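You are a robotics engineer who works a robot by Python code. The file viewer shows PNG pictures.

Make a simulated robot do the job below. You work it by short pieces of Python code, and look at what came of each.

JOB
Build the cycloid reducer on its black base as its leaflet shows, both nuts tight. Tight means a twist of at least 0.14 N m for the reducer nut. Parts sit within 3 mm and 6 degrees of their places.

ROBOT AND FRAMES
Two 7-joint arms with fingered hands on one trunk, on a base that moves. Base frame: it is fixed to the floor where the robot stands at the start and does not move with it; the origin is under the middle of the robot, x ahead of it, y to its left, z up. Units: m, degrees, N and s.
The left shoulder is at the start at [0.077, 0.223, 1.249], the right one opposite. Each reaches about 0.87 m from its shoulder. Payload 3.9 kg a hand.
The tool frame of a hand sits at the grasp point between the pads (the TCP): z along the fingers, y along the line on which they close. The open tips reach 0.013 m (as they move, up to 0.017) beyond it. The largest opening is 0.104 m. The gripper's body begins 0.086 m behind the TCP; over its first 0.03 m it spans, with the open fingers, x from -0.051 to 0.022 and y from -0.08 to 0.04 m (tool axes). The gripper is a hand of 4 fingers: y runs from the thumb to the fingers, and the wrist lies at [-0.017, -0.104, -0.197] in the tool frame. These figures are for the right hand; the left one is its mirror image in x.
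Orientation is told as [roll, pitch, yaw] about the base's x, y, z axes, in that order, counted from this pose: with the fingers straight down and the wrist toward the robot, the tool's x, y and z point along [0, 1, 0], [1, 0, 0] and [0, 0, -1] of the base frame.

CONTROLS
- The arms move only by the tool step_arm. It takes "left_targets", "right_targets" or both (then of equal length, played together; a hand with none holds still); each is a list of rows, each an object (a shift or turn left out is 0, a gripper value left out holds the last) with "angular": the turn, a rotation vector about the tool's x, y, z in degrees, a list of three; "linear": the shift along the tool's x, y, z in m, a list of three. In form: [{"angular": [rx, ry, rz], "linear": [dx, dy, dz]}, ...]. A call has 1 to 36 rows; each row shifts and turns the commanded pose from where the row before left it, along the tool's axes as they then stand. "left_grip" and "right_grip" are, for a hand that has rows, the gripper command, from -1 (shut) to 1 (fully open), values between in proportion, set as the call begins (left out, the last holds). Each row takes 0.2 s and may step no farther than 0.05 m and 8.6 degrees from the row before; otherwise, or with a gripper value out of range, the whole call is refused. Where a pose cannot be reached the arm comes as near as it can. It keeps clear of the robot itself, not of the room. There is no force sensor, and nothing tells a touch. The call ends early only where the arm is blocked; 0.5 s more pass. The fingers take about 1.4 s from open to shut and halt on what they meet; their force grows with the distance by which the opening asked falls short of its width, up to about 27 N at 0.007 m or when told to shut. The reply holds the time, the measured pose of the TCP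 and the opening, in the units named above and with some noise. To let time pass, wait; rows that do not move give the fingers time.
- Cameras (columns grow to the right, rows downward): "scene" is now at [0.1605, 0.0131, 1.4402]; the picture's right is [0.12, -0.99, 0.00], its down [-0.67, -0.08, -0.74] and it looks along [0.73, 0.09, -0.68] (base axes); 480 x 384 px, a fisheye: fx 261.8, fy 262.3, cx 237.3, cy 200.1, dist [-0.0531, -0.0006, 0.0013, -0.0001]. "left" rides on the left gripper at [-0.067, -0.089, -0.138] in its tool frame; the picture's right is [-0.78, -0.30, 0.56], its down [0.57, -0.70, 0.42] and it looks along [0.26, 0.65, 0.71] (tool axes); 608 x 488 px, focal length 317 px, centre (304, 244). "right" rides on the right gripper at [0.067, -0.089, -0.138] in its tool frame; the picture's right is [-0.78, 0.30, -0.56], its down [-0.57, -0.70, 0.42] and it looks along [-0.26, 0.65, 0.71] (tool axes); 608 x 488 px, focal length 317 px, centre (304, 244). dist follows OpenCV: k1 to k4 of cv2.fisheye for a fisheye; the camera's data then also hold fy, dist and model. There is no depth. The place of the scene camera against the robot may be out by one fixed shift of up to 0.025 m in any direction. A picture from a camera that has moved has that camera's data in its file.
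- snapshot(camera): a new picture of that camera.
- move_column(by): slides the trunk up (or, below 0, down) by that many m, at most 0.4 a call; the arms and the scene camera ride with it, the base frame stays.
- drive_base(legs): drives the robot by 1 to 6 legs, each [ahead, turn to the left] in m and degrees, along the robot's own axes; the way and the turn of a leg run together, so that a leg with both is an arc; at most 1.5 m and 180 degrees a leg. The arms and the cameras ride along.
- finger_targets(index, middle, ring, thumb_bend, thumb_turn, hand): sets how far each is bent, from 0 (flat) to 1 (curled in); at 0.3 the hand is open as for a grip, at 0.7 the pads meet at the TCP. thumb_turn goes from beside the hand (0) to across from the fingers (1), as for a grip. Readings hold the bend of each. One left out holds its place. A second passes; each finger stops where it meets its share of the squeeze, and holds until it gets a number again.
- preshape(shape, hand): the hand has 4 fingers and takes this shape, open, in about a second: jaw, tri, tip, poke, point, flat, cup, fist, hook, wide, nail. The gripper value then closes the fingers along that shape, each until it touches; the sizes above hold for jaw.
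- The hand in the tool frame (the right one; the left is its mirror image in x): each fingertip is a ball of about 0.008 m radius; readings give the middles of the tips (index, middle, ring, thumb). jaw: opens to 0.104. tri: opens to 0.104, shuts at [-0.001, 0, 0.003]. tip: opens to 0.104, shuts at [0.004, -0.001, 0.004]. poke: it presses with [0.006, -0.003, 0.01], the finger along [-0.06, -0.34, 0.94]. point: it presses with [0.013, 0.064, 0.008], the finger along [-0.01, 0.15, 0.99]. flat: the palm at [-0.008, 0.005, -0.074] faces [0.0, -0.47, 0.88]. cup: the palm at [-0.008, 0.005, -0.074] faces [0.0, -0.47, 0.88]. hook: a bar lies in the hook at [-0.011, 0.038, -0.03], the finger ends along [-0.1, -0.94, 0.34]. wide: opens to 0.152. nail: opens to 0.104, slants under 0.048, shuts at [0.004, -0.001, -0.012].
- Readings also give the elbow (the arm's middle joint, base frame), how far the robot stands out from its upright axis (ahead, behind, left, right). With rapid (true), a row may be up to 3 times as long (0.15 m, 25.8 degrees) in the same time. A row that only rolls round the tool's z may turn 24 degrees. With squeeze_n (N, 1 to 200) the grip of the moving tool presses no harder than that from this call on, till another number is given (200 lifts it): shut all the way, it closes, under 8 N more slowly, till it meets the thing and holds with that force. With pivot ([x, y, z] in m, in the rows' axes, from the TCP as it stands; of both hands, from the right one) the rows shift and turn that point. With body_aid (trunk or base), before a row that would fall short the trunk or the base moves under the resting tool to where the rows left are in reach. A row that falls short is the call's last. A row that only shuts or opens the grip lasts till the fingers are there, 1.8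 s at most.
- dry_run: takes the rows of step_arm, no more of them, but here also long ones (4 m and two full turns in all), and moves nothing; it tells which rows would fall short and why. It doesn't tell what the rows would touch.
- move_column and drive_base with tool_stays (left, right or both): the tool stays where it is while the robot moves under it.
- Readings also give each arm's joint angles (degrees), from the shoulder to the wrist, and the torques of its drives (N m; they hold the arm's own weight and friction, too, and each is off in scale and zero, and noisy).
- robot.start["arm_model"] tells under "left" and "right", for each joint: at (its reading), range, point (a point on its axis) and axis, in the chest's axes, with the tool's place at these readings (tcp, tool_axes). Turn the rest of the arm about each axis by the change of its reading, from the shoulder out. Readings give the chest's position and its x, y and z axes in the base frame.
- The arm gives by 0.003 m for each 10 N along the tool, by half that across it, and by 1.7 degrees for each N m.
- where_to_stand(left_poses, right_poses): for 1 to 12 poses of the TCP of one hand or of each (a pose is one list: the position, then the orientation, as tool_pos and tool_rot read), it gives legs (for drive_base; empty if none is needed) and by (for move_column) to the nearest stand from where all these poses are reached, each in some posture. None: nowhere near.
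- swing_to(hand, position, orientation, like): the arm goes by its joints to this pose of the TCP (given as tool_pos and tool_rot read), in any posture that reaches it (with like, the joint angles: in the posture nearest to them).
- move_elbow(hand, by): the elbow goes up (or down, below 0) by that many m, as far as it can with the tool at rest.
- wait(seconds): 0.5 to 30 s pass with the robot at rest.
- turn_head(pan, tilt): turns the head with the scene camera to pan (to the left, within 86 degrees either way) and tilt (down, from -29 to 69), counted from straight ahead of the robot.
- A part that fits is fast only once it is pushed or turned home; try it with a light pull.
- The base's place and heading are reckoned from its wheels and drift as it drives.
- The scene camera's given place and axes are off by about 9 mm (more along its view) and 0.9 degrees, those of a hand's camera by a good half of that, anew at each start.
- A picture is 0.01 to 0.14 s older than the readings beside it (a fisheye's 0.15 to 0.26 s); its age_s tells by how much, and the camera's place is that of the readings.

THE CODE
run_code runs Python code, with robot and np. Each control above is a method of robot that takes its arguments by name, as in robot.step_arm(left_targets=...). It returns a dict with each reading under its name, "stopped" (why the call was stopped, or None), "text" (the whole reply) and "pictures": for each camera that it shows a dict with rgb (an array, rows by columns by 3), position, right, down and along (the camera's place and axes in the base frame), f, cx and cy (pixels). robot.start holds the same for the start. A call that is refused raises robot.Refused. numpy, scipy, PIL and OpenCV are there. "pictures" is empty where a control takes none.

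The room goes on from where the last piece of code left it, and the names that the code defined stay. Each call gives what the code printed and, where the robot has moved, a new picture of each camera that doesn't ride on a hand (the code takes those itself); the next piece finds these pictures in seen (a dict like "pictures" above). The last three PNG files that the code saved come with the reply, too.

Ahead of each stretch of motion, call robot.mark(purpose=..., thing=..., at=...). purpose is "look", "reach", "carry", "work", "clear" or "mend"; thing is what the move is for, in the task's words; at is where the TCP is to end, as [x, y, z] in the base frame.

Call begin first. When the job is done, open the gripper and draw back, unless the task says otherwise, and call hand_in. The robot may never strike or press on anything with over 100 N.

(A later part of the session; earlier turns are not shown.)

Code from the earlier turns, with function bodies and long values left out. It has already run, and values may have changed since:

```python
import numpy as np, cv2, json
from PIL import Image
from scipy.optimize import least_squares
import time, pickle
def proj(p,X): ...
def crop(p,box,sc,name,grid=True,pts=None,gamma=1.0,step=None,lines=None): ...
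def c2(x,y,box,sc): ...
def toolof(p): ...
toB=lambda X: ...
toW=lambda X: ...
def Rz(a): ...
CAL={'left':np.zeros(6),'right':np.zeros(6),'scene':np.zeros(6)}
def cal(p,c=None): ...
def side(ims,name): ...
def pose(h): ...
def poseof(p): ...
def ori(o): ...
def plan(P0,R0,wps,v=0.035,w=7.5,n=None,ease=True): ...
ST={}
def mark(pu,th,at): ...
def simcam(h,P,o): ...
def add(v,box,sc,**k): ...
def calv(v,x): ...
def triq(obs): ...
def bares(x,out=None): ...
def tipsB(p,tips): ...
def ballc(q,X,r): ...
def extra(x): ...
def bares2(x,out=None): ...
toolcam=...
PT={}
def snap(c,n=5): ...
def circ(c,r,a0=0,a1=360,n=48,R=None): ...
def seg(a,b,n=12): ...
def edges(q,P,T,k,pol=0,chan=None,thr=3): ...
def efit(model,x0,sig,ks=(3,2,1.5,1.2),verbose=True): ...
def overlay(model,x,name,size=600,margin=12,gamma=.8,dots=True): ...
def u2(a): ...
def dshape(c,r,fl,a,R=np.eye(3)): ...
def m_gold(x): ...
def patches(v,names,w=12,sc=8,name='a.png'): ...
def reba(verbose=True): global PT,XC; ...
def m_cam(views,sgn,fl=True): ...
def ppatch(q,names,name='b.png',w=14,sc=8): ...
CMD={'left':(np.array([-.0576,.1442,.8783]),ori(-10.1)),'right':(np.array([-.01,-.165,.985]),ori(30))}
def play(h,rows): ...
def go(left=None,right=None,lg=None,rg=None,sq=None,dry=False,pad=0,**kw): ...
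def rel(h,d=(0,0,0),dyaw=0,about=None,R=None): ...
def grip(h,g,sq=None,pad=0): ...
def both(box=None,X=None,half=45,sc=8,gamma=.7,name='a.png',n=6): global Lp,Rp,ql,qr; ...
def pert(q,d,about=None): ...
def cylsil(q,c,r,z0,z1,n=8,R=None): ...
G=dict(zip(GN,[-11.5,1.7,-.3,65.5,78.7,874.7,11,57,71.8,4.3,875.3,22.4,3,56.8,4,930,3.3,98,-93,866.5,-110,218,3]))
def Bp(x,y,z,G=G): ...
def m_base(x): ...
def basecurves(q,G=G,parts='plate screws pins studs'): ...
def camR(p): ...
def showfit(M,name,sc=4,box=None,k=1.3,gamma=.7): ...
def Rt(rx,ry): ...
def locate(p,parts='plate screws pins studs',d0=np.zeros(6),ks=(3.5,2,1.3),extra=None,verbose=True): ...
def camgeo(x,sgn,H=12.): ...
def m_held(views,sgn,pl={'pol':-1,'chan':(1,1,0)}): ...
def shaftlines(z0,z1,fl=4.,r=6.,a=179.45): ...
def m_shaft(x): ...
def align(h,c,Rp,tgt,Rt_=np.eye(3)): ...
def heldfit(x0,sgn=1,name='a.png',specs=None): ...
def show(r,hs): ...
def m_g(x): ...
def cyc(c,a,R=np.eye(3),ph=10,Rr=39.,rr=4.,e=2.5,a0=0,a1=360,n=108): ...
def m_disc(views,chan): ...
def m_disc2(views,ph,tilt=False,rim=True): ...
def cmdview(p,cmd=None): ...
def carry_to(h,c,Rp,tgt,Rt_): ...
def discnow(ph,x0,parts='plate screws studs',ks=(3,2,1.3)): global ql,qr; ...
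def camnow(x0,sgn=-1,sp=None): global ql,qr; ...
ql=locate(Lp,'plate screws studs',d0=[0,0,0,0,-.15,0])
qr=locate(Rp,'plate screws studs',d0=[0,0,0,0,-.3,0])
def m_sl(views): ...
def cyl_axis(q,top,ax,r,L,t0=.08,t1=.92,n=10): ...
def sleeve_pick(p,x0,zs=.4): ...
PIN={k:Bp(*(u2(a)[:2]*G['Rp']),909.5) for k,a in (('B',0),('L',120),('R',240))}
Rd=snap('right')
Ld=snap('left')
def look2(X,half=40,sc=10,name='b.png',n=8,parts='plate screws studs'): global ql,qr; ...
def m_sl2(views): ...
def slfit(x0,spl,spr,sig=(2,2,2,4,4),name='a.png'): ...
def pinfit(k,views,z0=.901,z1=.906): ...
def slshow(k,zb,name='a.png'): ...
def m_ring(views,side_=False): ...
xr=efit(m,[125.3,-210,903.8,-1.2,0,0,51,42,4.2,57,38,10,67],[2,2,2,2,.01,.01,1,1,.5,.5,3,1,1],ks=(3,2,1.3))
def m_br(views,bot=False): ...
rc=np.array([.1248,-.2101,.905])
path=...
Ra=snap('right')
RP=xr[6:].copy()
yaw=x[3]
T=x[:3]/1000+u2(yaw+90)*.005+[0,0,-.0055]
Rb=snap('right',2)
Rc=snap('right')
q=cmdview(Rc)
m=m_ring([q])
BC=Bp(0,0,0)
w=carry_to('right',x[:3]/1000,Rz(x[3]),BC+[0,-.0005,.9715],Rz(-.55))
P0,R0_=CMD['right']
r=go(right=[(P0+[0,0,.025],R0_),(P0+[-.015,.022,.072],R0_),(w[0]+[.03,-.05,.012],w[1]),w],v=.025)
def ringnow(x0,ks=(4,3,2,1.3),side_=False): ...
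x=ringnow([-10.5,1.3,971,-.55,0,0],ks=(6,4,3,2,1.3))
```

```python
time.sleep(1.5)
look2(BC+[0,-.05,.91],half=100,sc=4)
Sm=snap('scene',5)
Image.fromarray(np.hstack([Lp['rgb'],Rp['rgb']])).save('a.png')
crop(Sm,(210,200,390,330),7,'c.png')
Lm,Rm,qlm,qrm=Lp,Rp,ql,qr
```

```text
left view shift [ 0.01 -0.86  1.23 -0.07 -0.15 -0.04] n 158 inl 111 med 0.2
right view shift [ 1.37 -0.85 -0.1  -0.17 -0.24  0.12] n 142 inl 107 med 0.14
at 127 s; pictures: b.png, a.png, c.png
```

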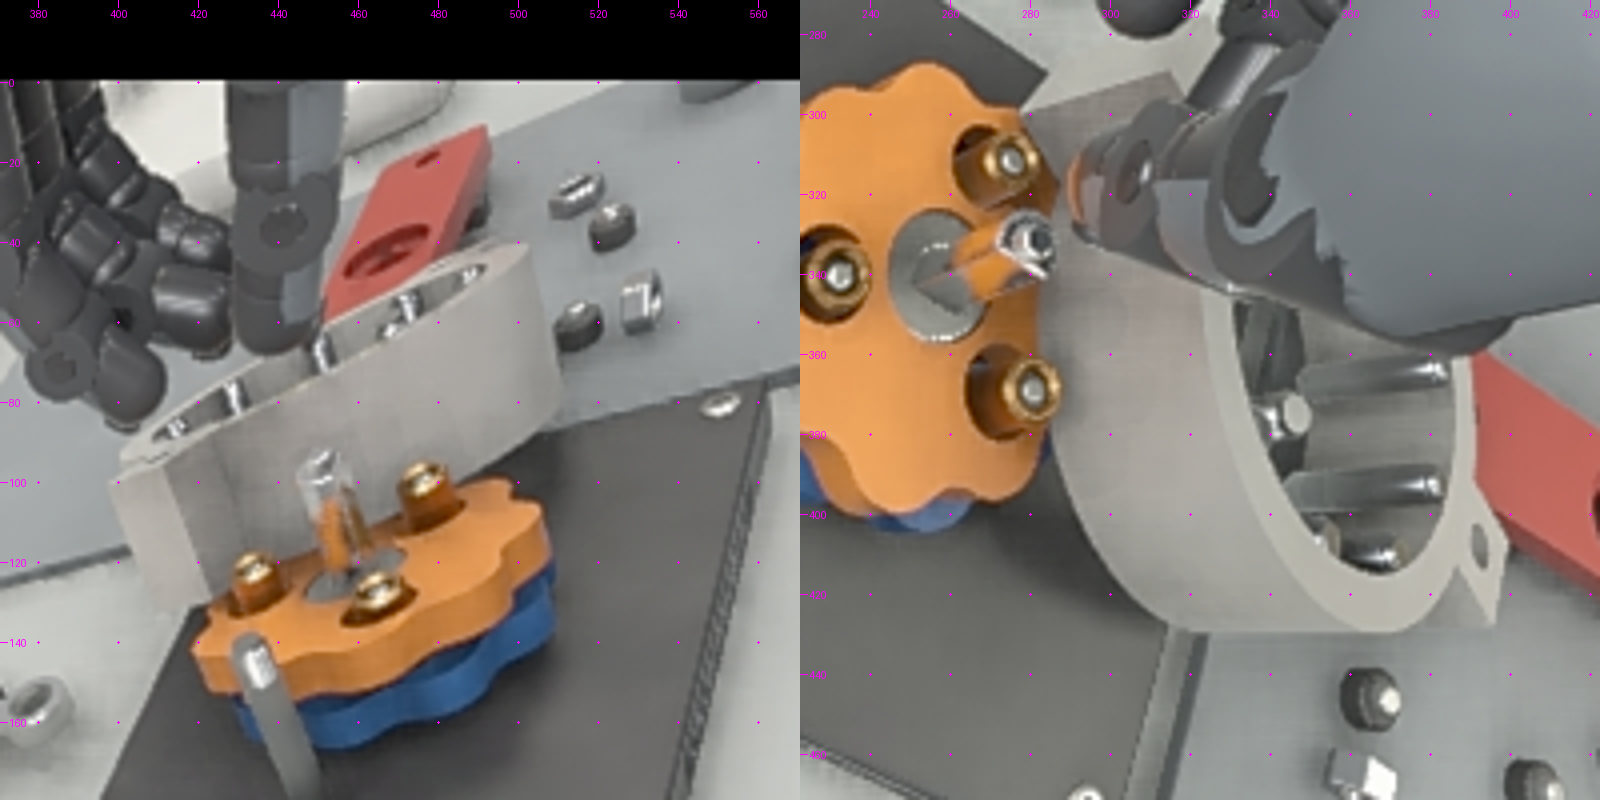

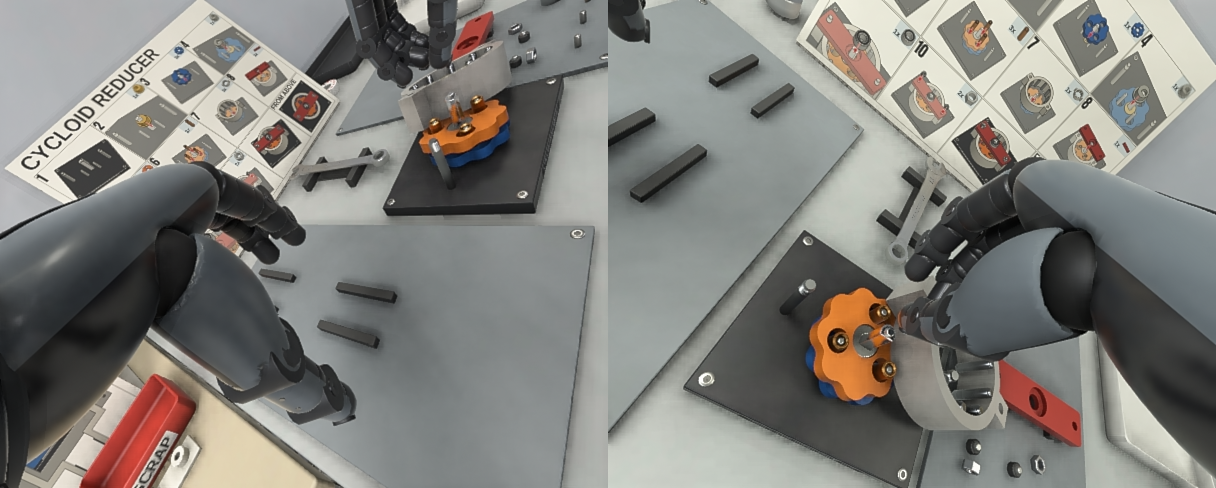

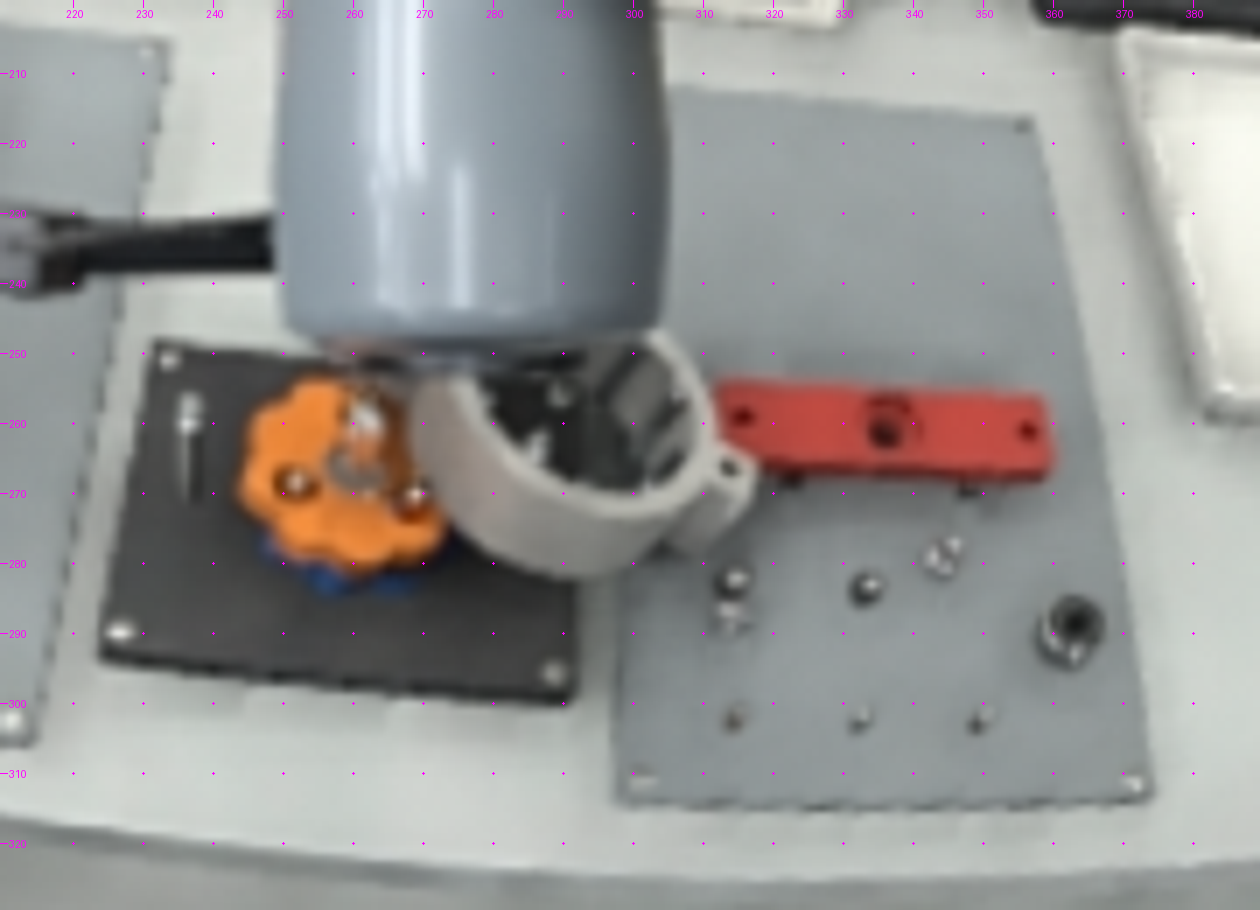

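```python
# locate the scene camera on the fixed screws
qs=cal(Sm);sb=(210,200)
obs=[(Bp(G['sa'],G['sb'],876),(168,359)),(Bp(-G['sa'],G['sb'],876),(121,632)),(Bp(-G['sa'],-G['sb'],876),(553,671)),(PT['mRFL'][0],(642,781)),(PT['mLFR'][0],(10,721)),(PT['mLBR'][0],(148,53)),(np.array([.0322,-.1367,.886]),(743,416)),(np.array([.0314,-.2503,.886]),(1027,431)),(PIN['L'],(296,483)),(PIN['R'],(415,495)),(Bp(0,57,930),(189,405))]
f=lambda d:np.r_[np.ravel([proj(pert(qs,d),X)-c2(*u,sb,7) for X,u in obs])/.3,d/[15,15,15,1,1,1]]
s=least_squares(f,np.zeros(6));DS=s.x;print(DS,(s.fun[:-6]*.3).round(1));qs=pert(qs,DS)
RIM=[(qr,42,[(331,350),(334,375),(345,400),(358,413),(367,415),(380,400),(386,375)]),(qr,51,[(323,345),(328,380),(340,408),(358,428),(368,429),(385,412),(391,380)]),
(ql,51,[(420,87),(450,72),(480,58),(415,82),(440,67),(470,49)])]
def f(x):
    c=x[:3]/1000;R=Rt(x[4],x[5])@Rz(x[3]);r=[]
    for q,rad,pts in RIM:
        U=proj(q,circ(c,rad/1000,n=1500,R=R)[0]); r+=[np.min(np.linalg.norm(U-p,axis=1)) for p in pts]
    h=c+R@[0,-.057,0]; r+=list(proj(qr,h)-(392.5,408.3))+list(proj(qs,h)-(313.5,266.3))+list(proj(ql,c+R@[0,.057,0])-(409,94))
    return np.array(r)
s=least_squares(f,[0,-80,920,-35,20,0],diff_step=1e-3,x_scale=1);print(s.x,s.fun.round(1))
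m=m_ring([ql,qr],True);xm=efit(m,np.r_[s.x,RP],[3,3,3,2,2,2]+[.01]*7,ks=(3,2,1.3))
side([showfit([k for k in m(xm) if k[0] is q],None,s_) for q,s_ in((ql,5),(qr,5))]+[showfit(m_ring([qs],True)(xm),None,8)],'a.png')
Rm_=Rt(xm[4],xm[5])@Rz(xm[3]);cm=xm[:3]/1000;print('axis',Rm_[:,2],'lug',Rm_[:,1])
B=circ(cm-Rm_[:,2]*.0358,.051,n=12,R=Rm_)[0];print((B*1000).round(0).tolist())
for s_ in(1,-1):print([(1000*(cm+Rm_@[a,s_*.067,-.0358])).round(0) for a in(.01,-.01)])
print('stud in ring frame',[(Rm_.T@(Bp(0,-57,z)-cm)*1000).round(1) for z in(930,900)])
```

```text
[ -4.1464  -0.8187 -22.4023  -0.0114   0.3783  -0.5383] [-0.1 -0.1 -0.2  0.1  0.4  0.1 -0.4 -0.1  0.1  0.2  0.1  0.1 -0.   0.4 -0.  -0.1  0.2 -0.2  0.2 -0.4 -0.2  0.3]
[ 15.0812 -70.4572 921.1302 -19.0566  16.7818   5.7952] [ 1.   1.   1.1  0.6  0.2  1.6  0.6  1.   0.2  0.1  0.5  0.8  0.5  0.7  0.6  1.5  0.6  1.3  0.9  1.9 -1.3  0.3 -0.7  0.2  0.2 -1. ]
fit [ 15.9  -72.95 919.2  -18.18  16.22   5.9   51.    42.     4.    56.9   35.81  10.06  67.1 ] sd [0.04 0.06 0.05 0.07 0.03 0.04 0.01 0.01 0.01 0.01 0.01 0.01 0.01] n 345 med 0.17
axis [ 0.1014 -0.2788  0.955 ] lug [0.3241 0.9168 0.2332]
[[60.0, -78.0, 876.0], [62.0, -52.0, 883.0], [51.0, -30.0, 891.0], [29.0, -16.0, 897.0], [3.0, -15.0, 900.0], [-21.0, -27.0, 899.0], [-36.0, -48.0, 894.0], [-38.0, -74.0, 887.0], [-26.0, -96.0, 879.0], [-4.0, -110.0, 873.0], [22.0, -111.0, 870.0], [46.0, -99.0, 871.0]]
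[array([ 43.,  -4., 899.]), array([ 25.,   1., 902.])]
[array([  -0., -127.,  868.]), array([ -19., -122.,  871.])]
stud in ring frame [array([-32.3,   9.8,   2.7]), array([-26.8,   2.8, -25.9])]
at 127 s; pictures: a.png
```

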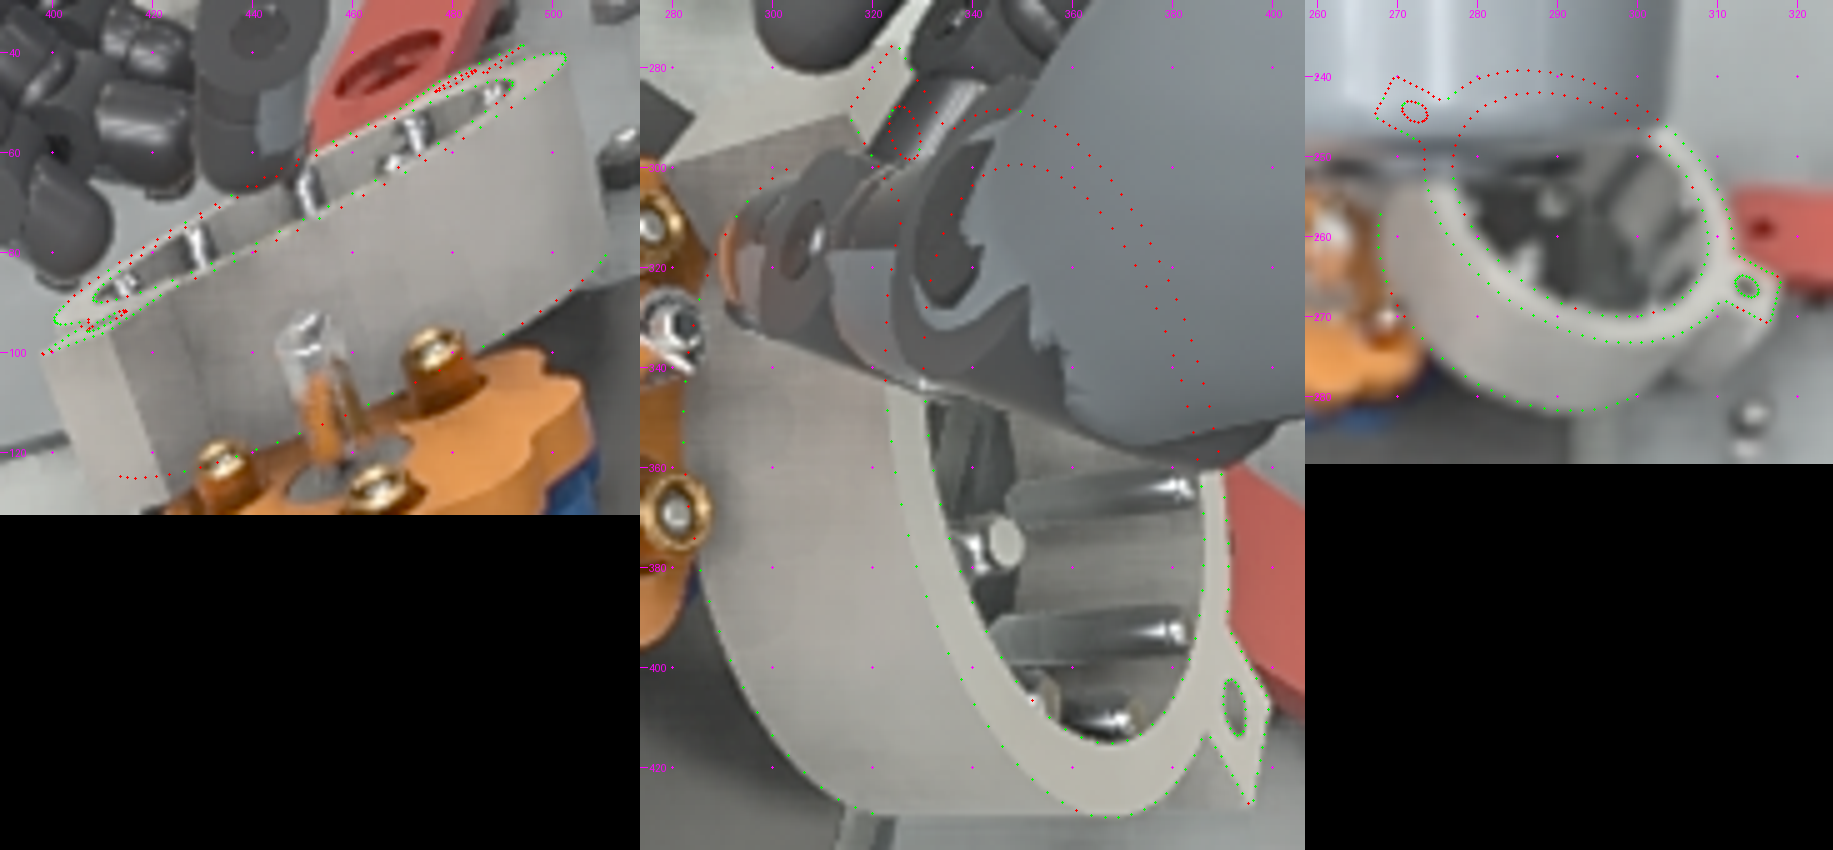

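```python
from PIL import Image
S=snap('scene',4); Lp=snap('left',4); Rp=snap('right',4)
Image.fromarray(np.clip(S['rgb'],0,255).astype(np.uint8)).resize((1440,1152),Image.BICUBIC).save('s.png')
Image.fromarray(np.clip(Lp['rgb'],0,255).astype(np.uint8)).resize((1216,976),Image.BICUBIC).save('l.png')
Image.fromarray(np.clip(Rp['rgb'],0,255).astype(np.uint8)).resize((1216,976),Image.BICUBIC).save('r.png')
print(ST['text'])
```

```text
time: 126.3
left_tool_pos: [0.6964, 0.2726, 0.9669]
left_tool_rot: [-3.1, -12.0, -12.3]
left_width: 0.086
left_shape: tri
left_bend: [0.37, 0.37, 0.95, 0.37, 0.99]
left_fingertips: [[-0.0112, 0.0507, 0.0044], [0.011, 0.0515, 0.0046], [0.0306, -0.0074, -0.0533], [0.0009, -0.0522, 0.0028]]
left_joint angles: [0.8, 73.2, -13.6, 127.1, 78.2, -41.9, -8.3]
left_joint torques: [8.8, 8.16, 8.12, 4.35, -0.63, 0.79, 0.01]
left_elbow: [0.215, 0.283, 1.1563]
right_tool_pos: [0.8072, 0.0721, 0.9713]
right_tool_rot: [-0.1, -0.3, 30.5]
right_width: 0.0308
right_shape: wide
right_bend: [0.46, 0.54, 0.49, 0.68, 1.0]
right_fingertips: [[0.0105, 0.0388, 0.0038], [-0.0111, 0.029, 0.0043], [-0.0334, 0.0361, 0.0001], [-0.0005, -0.0118, 0.0032]]
right_joint angles: [93.6, 46.0, -92.8, 110.6, -124.3, 70.5, -83.8]
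right_joint torques: [13.63, 4.05, 6.63, -1.9, 0.15, -0.12, -0.08]
right_elbow: [0.8658, -0.2722, 1.3147]
right joints allow a turn about the tool's z of: [290.0, -50.0]
trunk travel left (down, up): [-0.7, 0.24]
robot x, y, heading: [0.3909, -0.1933, 32.3]
stands out: [0.568, 0.239, 0.575, 0.389]
chest position: [0.392, -0.1919, 1.2447]
chest axes: [[0.8472, 0.5313, 0.0], [-0.5313, 0.8472, -0.0001], [0.0, 0.0001, 1.0]]
head pan, tilt: [6.7, 42.6]
at 127 s; pictures: s.png, l.png, r.png
```

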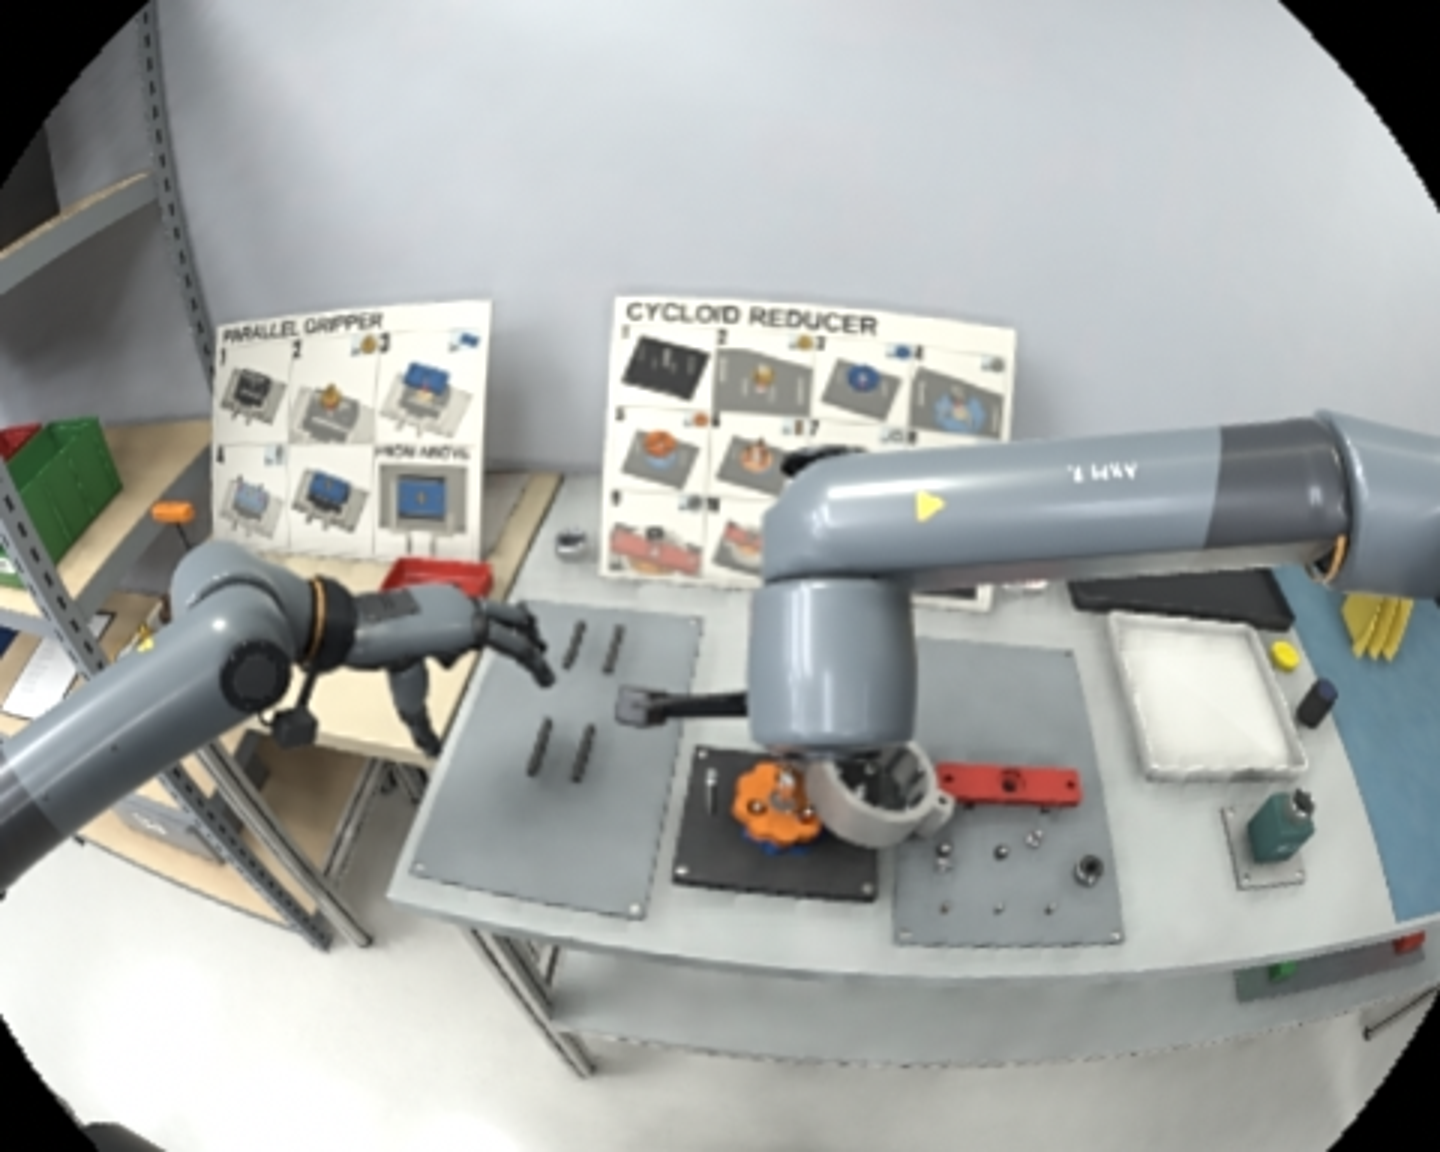

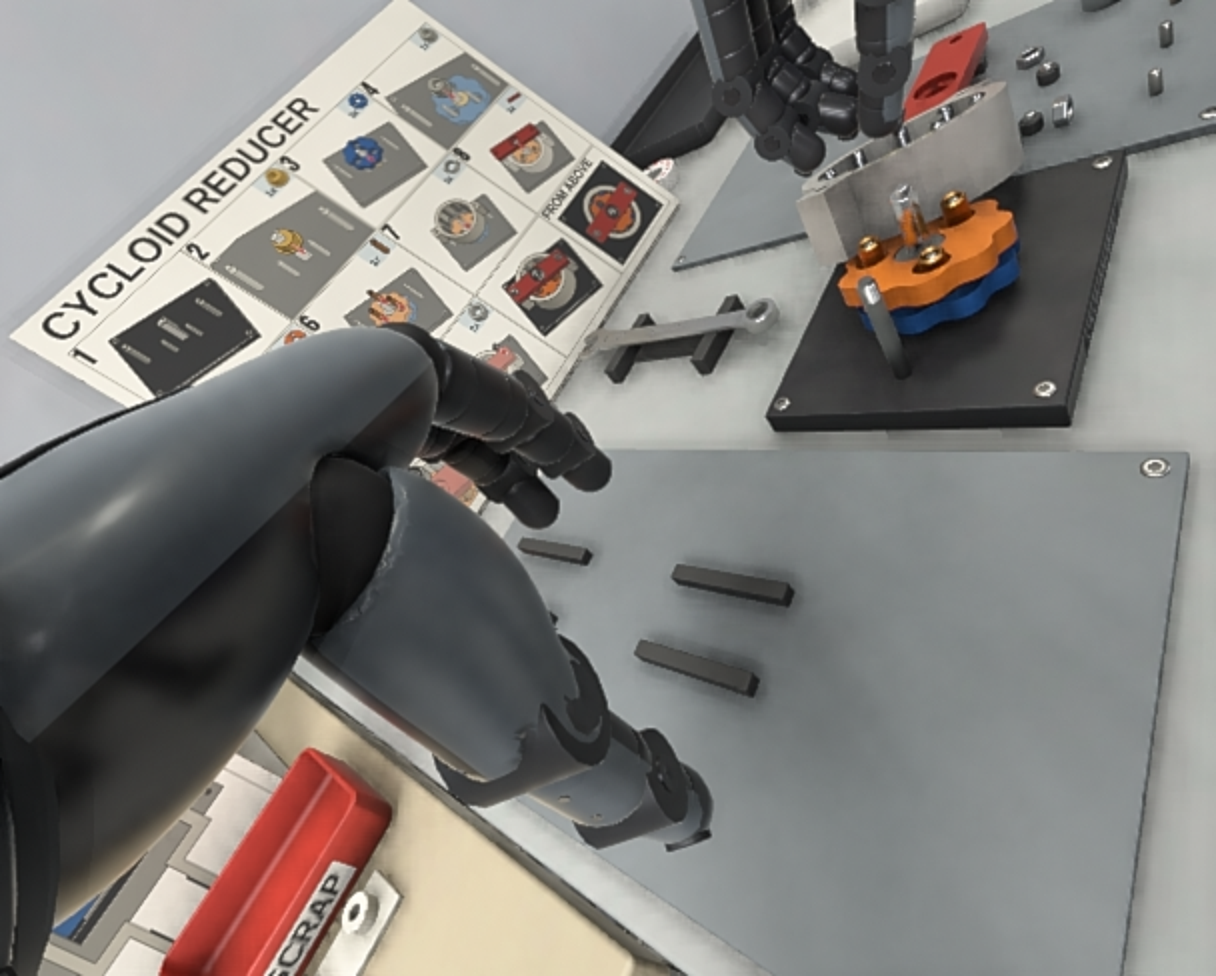

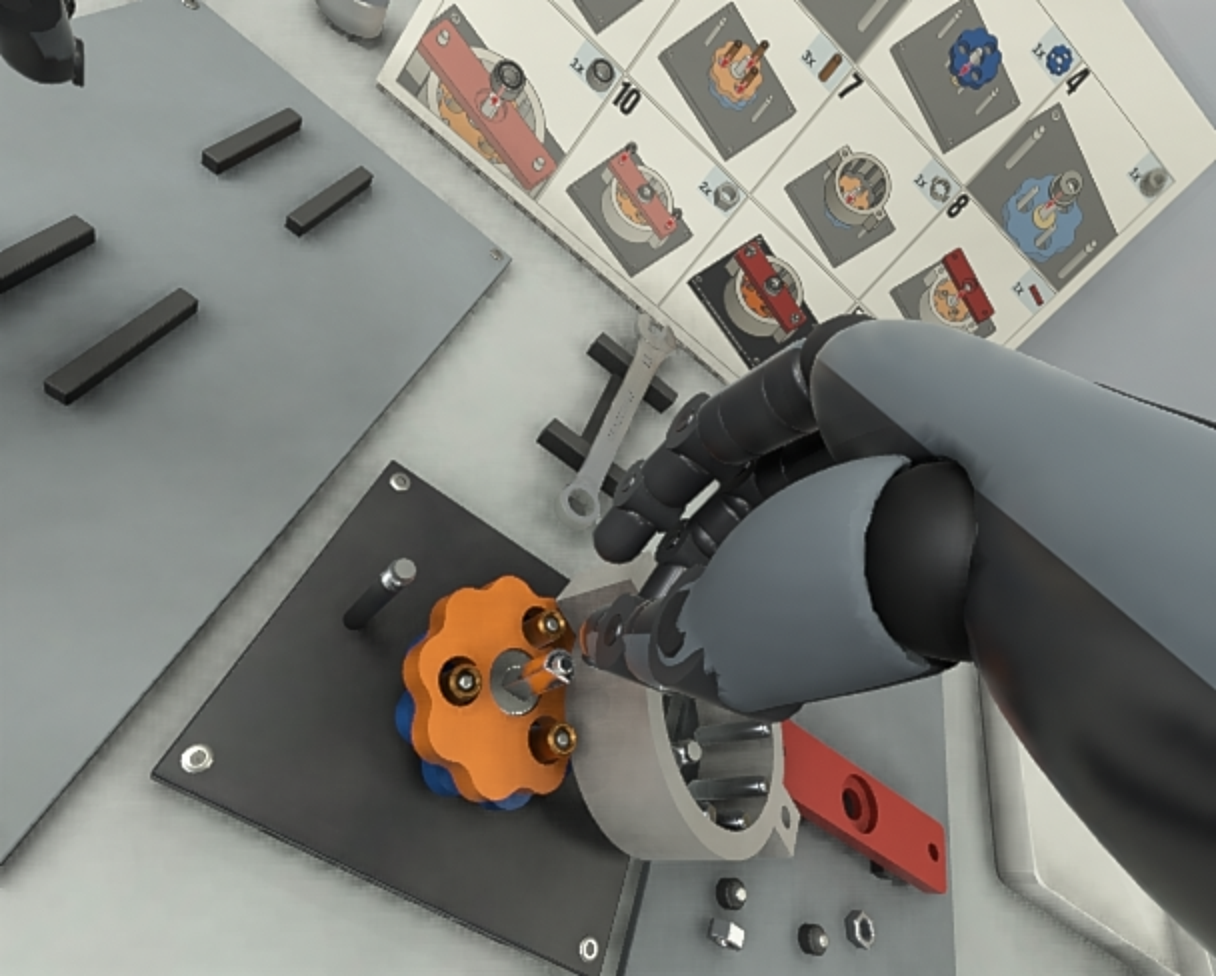

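```python
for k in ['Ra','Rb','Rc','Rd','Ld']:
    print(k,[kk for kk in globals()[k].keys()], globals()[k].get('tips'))
side([crop(Rc,(200,150,500,420),3,None,gamma=.6,grid=False),crop(Rd,(200,150,500,420),3,None,gamma=.6,grid=False)],'a.png')
crop(Ld,(300,0,608,200),5,'c.png',gamma=.6,grid=False)
look2(np.array([.0159,-.073,.915]),half=90,sc=4)
x_=efit(m_ring([ql,qr]),xm,[3,3,3,2,2,2]+[.01]*7,ks=(2,1.3))
print(xm[:6])
```

```text
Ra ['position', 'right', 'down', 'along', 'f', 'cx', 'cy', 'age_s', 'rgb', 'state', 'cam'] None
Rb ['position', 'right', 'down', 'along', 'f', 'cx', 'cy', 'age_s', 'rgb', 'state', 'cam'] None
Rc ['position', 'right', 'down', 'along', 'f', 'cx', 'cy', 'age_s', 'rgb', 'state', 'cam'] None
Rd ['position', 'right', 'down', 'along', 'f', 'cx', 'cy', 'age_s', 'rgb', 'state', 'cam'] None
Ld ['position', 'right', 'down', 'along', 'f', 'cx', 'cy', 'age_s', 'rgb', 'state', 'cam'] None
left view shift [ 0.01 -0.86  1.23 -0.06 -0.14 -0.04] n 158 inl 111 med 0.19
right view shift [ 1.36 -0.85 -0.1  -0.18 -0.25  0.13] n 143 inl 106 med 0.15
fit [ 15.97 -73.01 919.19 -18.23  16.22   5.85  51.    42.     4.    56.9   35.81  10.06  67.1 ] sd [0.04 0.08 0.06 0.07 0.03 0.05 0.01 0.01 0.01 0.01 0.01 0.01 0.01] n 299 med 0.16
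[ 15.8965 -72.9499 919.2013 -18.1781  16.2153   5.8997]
at 127 s; pictures: a.png, c.png, b.png
```

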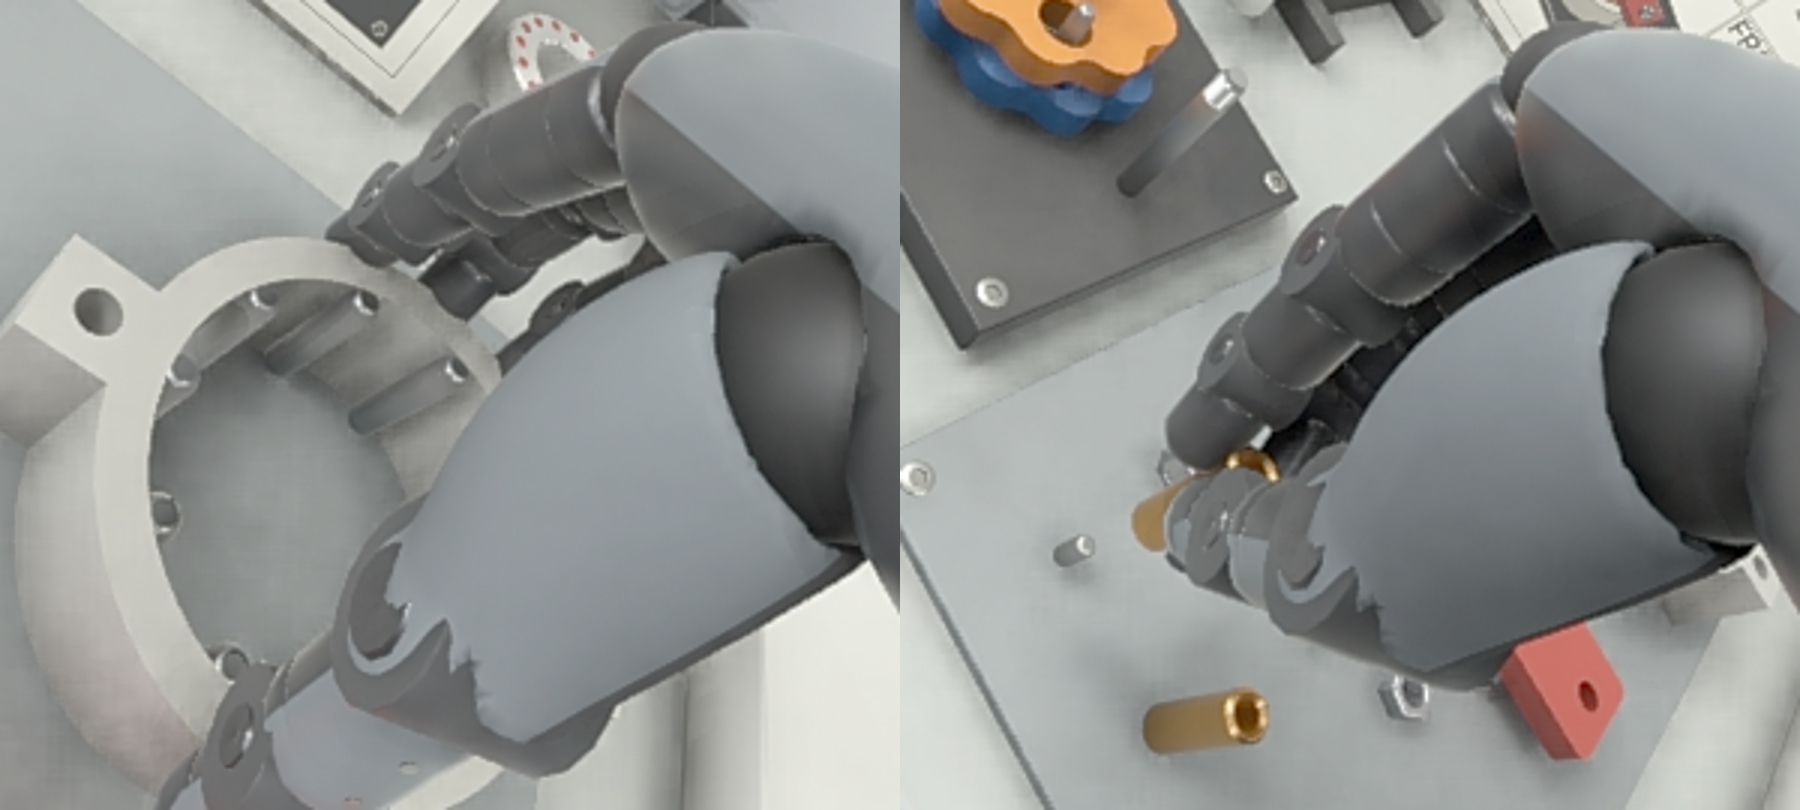

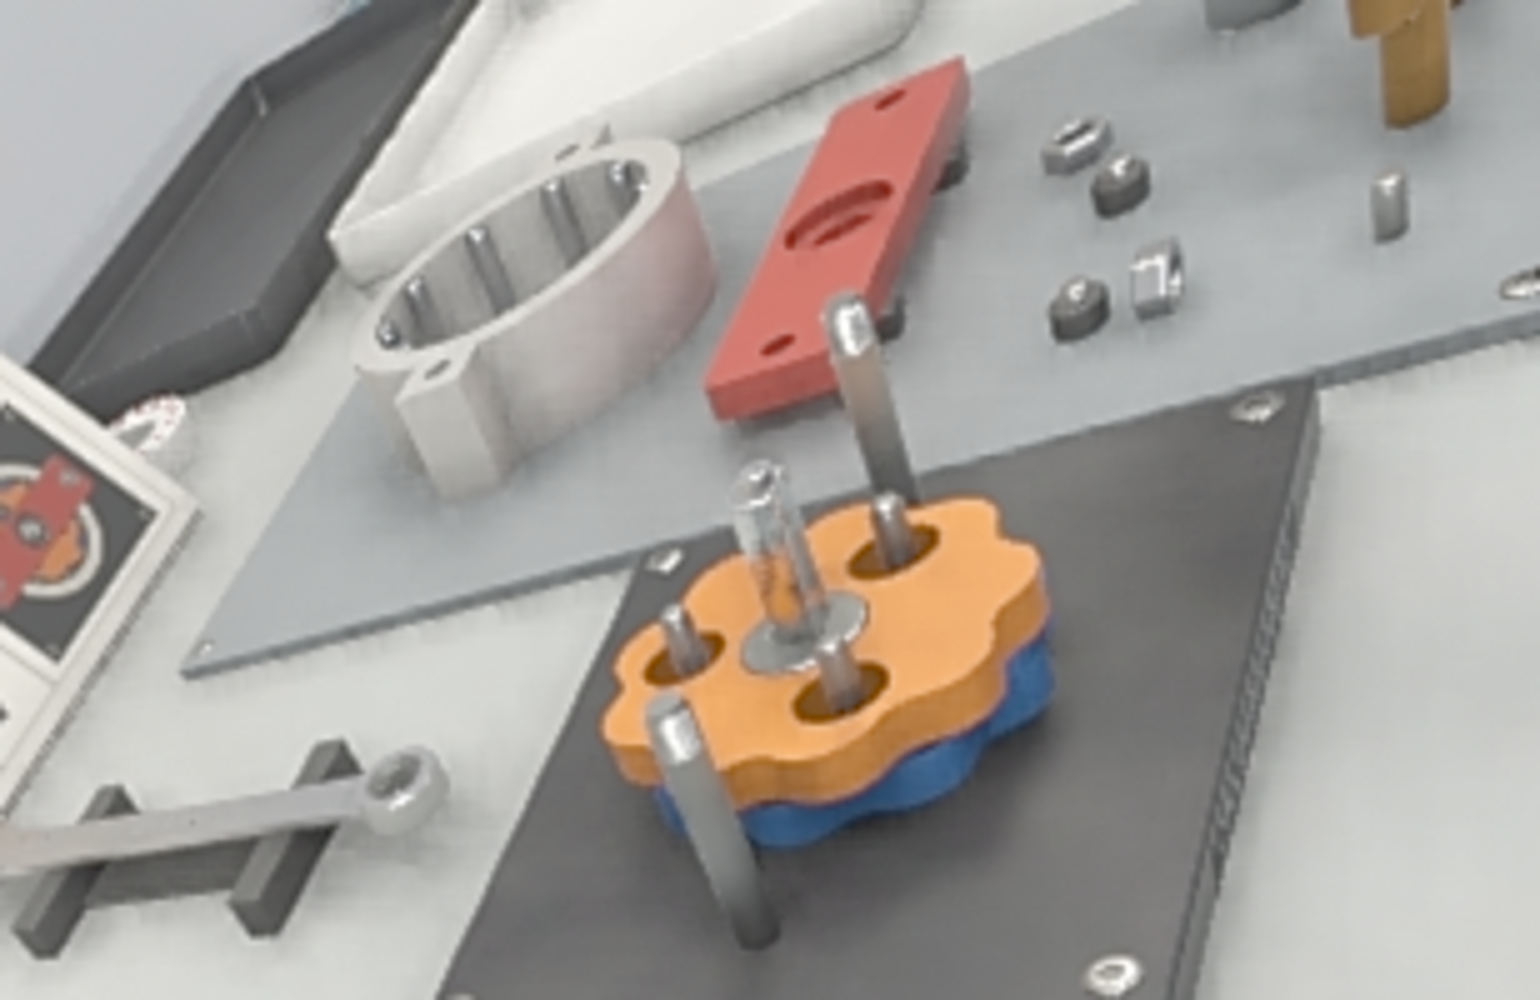

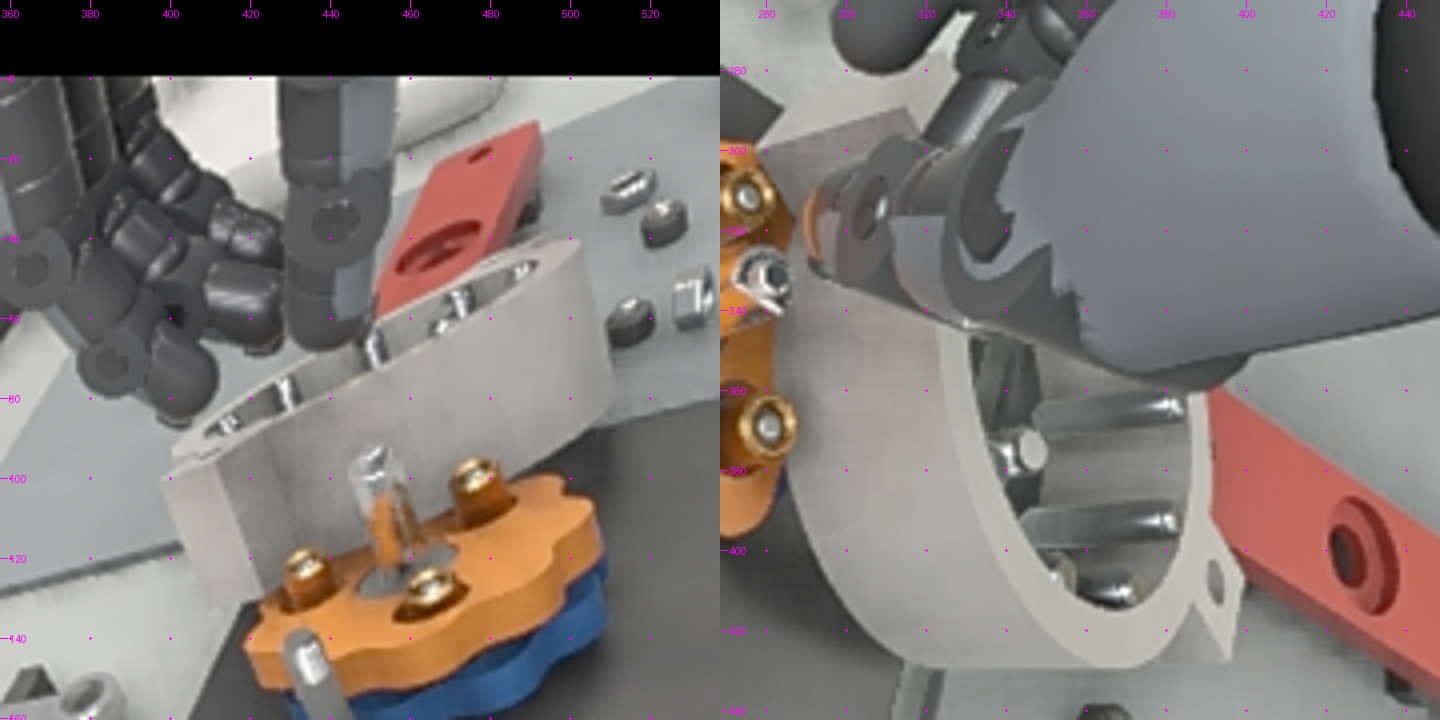

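```python
for k in ['Ra','Rb','Rc']:
    print(k,globals()[k]['state'])
tc=toolcam('right',CAL['right']); print(tc)
crop(Rc,(220,330,400,488),7,'a.png',gamma=.55)
crop(Rc,(280,150,440,300),7,'b.png',gamma=.55)
crop(Rb,(190,150,460,488),4,'c.png',gamma=.55)
```

```text
Ra {'stopped': None, 'taken': ''}
Rb {'stopped': None, 'taken': ''}
Rc {'stopped': None, 'taken': ''}
{'position': array([ 0.0685, -0.0875, -0.1336]), 'right': array([-0.7716,  0.3021, -0.5599]), 'down': array([-0.5781, -0.7002,  0.419 ]), 'along': array([-0.2654,  0.6469,  0.7149]), 'f': 316.6, 'cx': 303.5, 'cy': 243.5}
at 127 s; pictures: a.png, b.png, c.png
```

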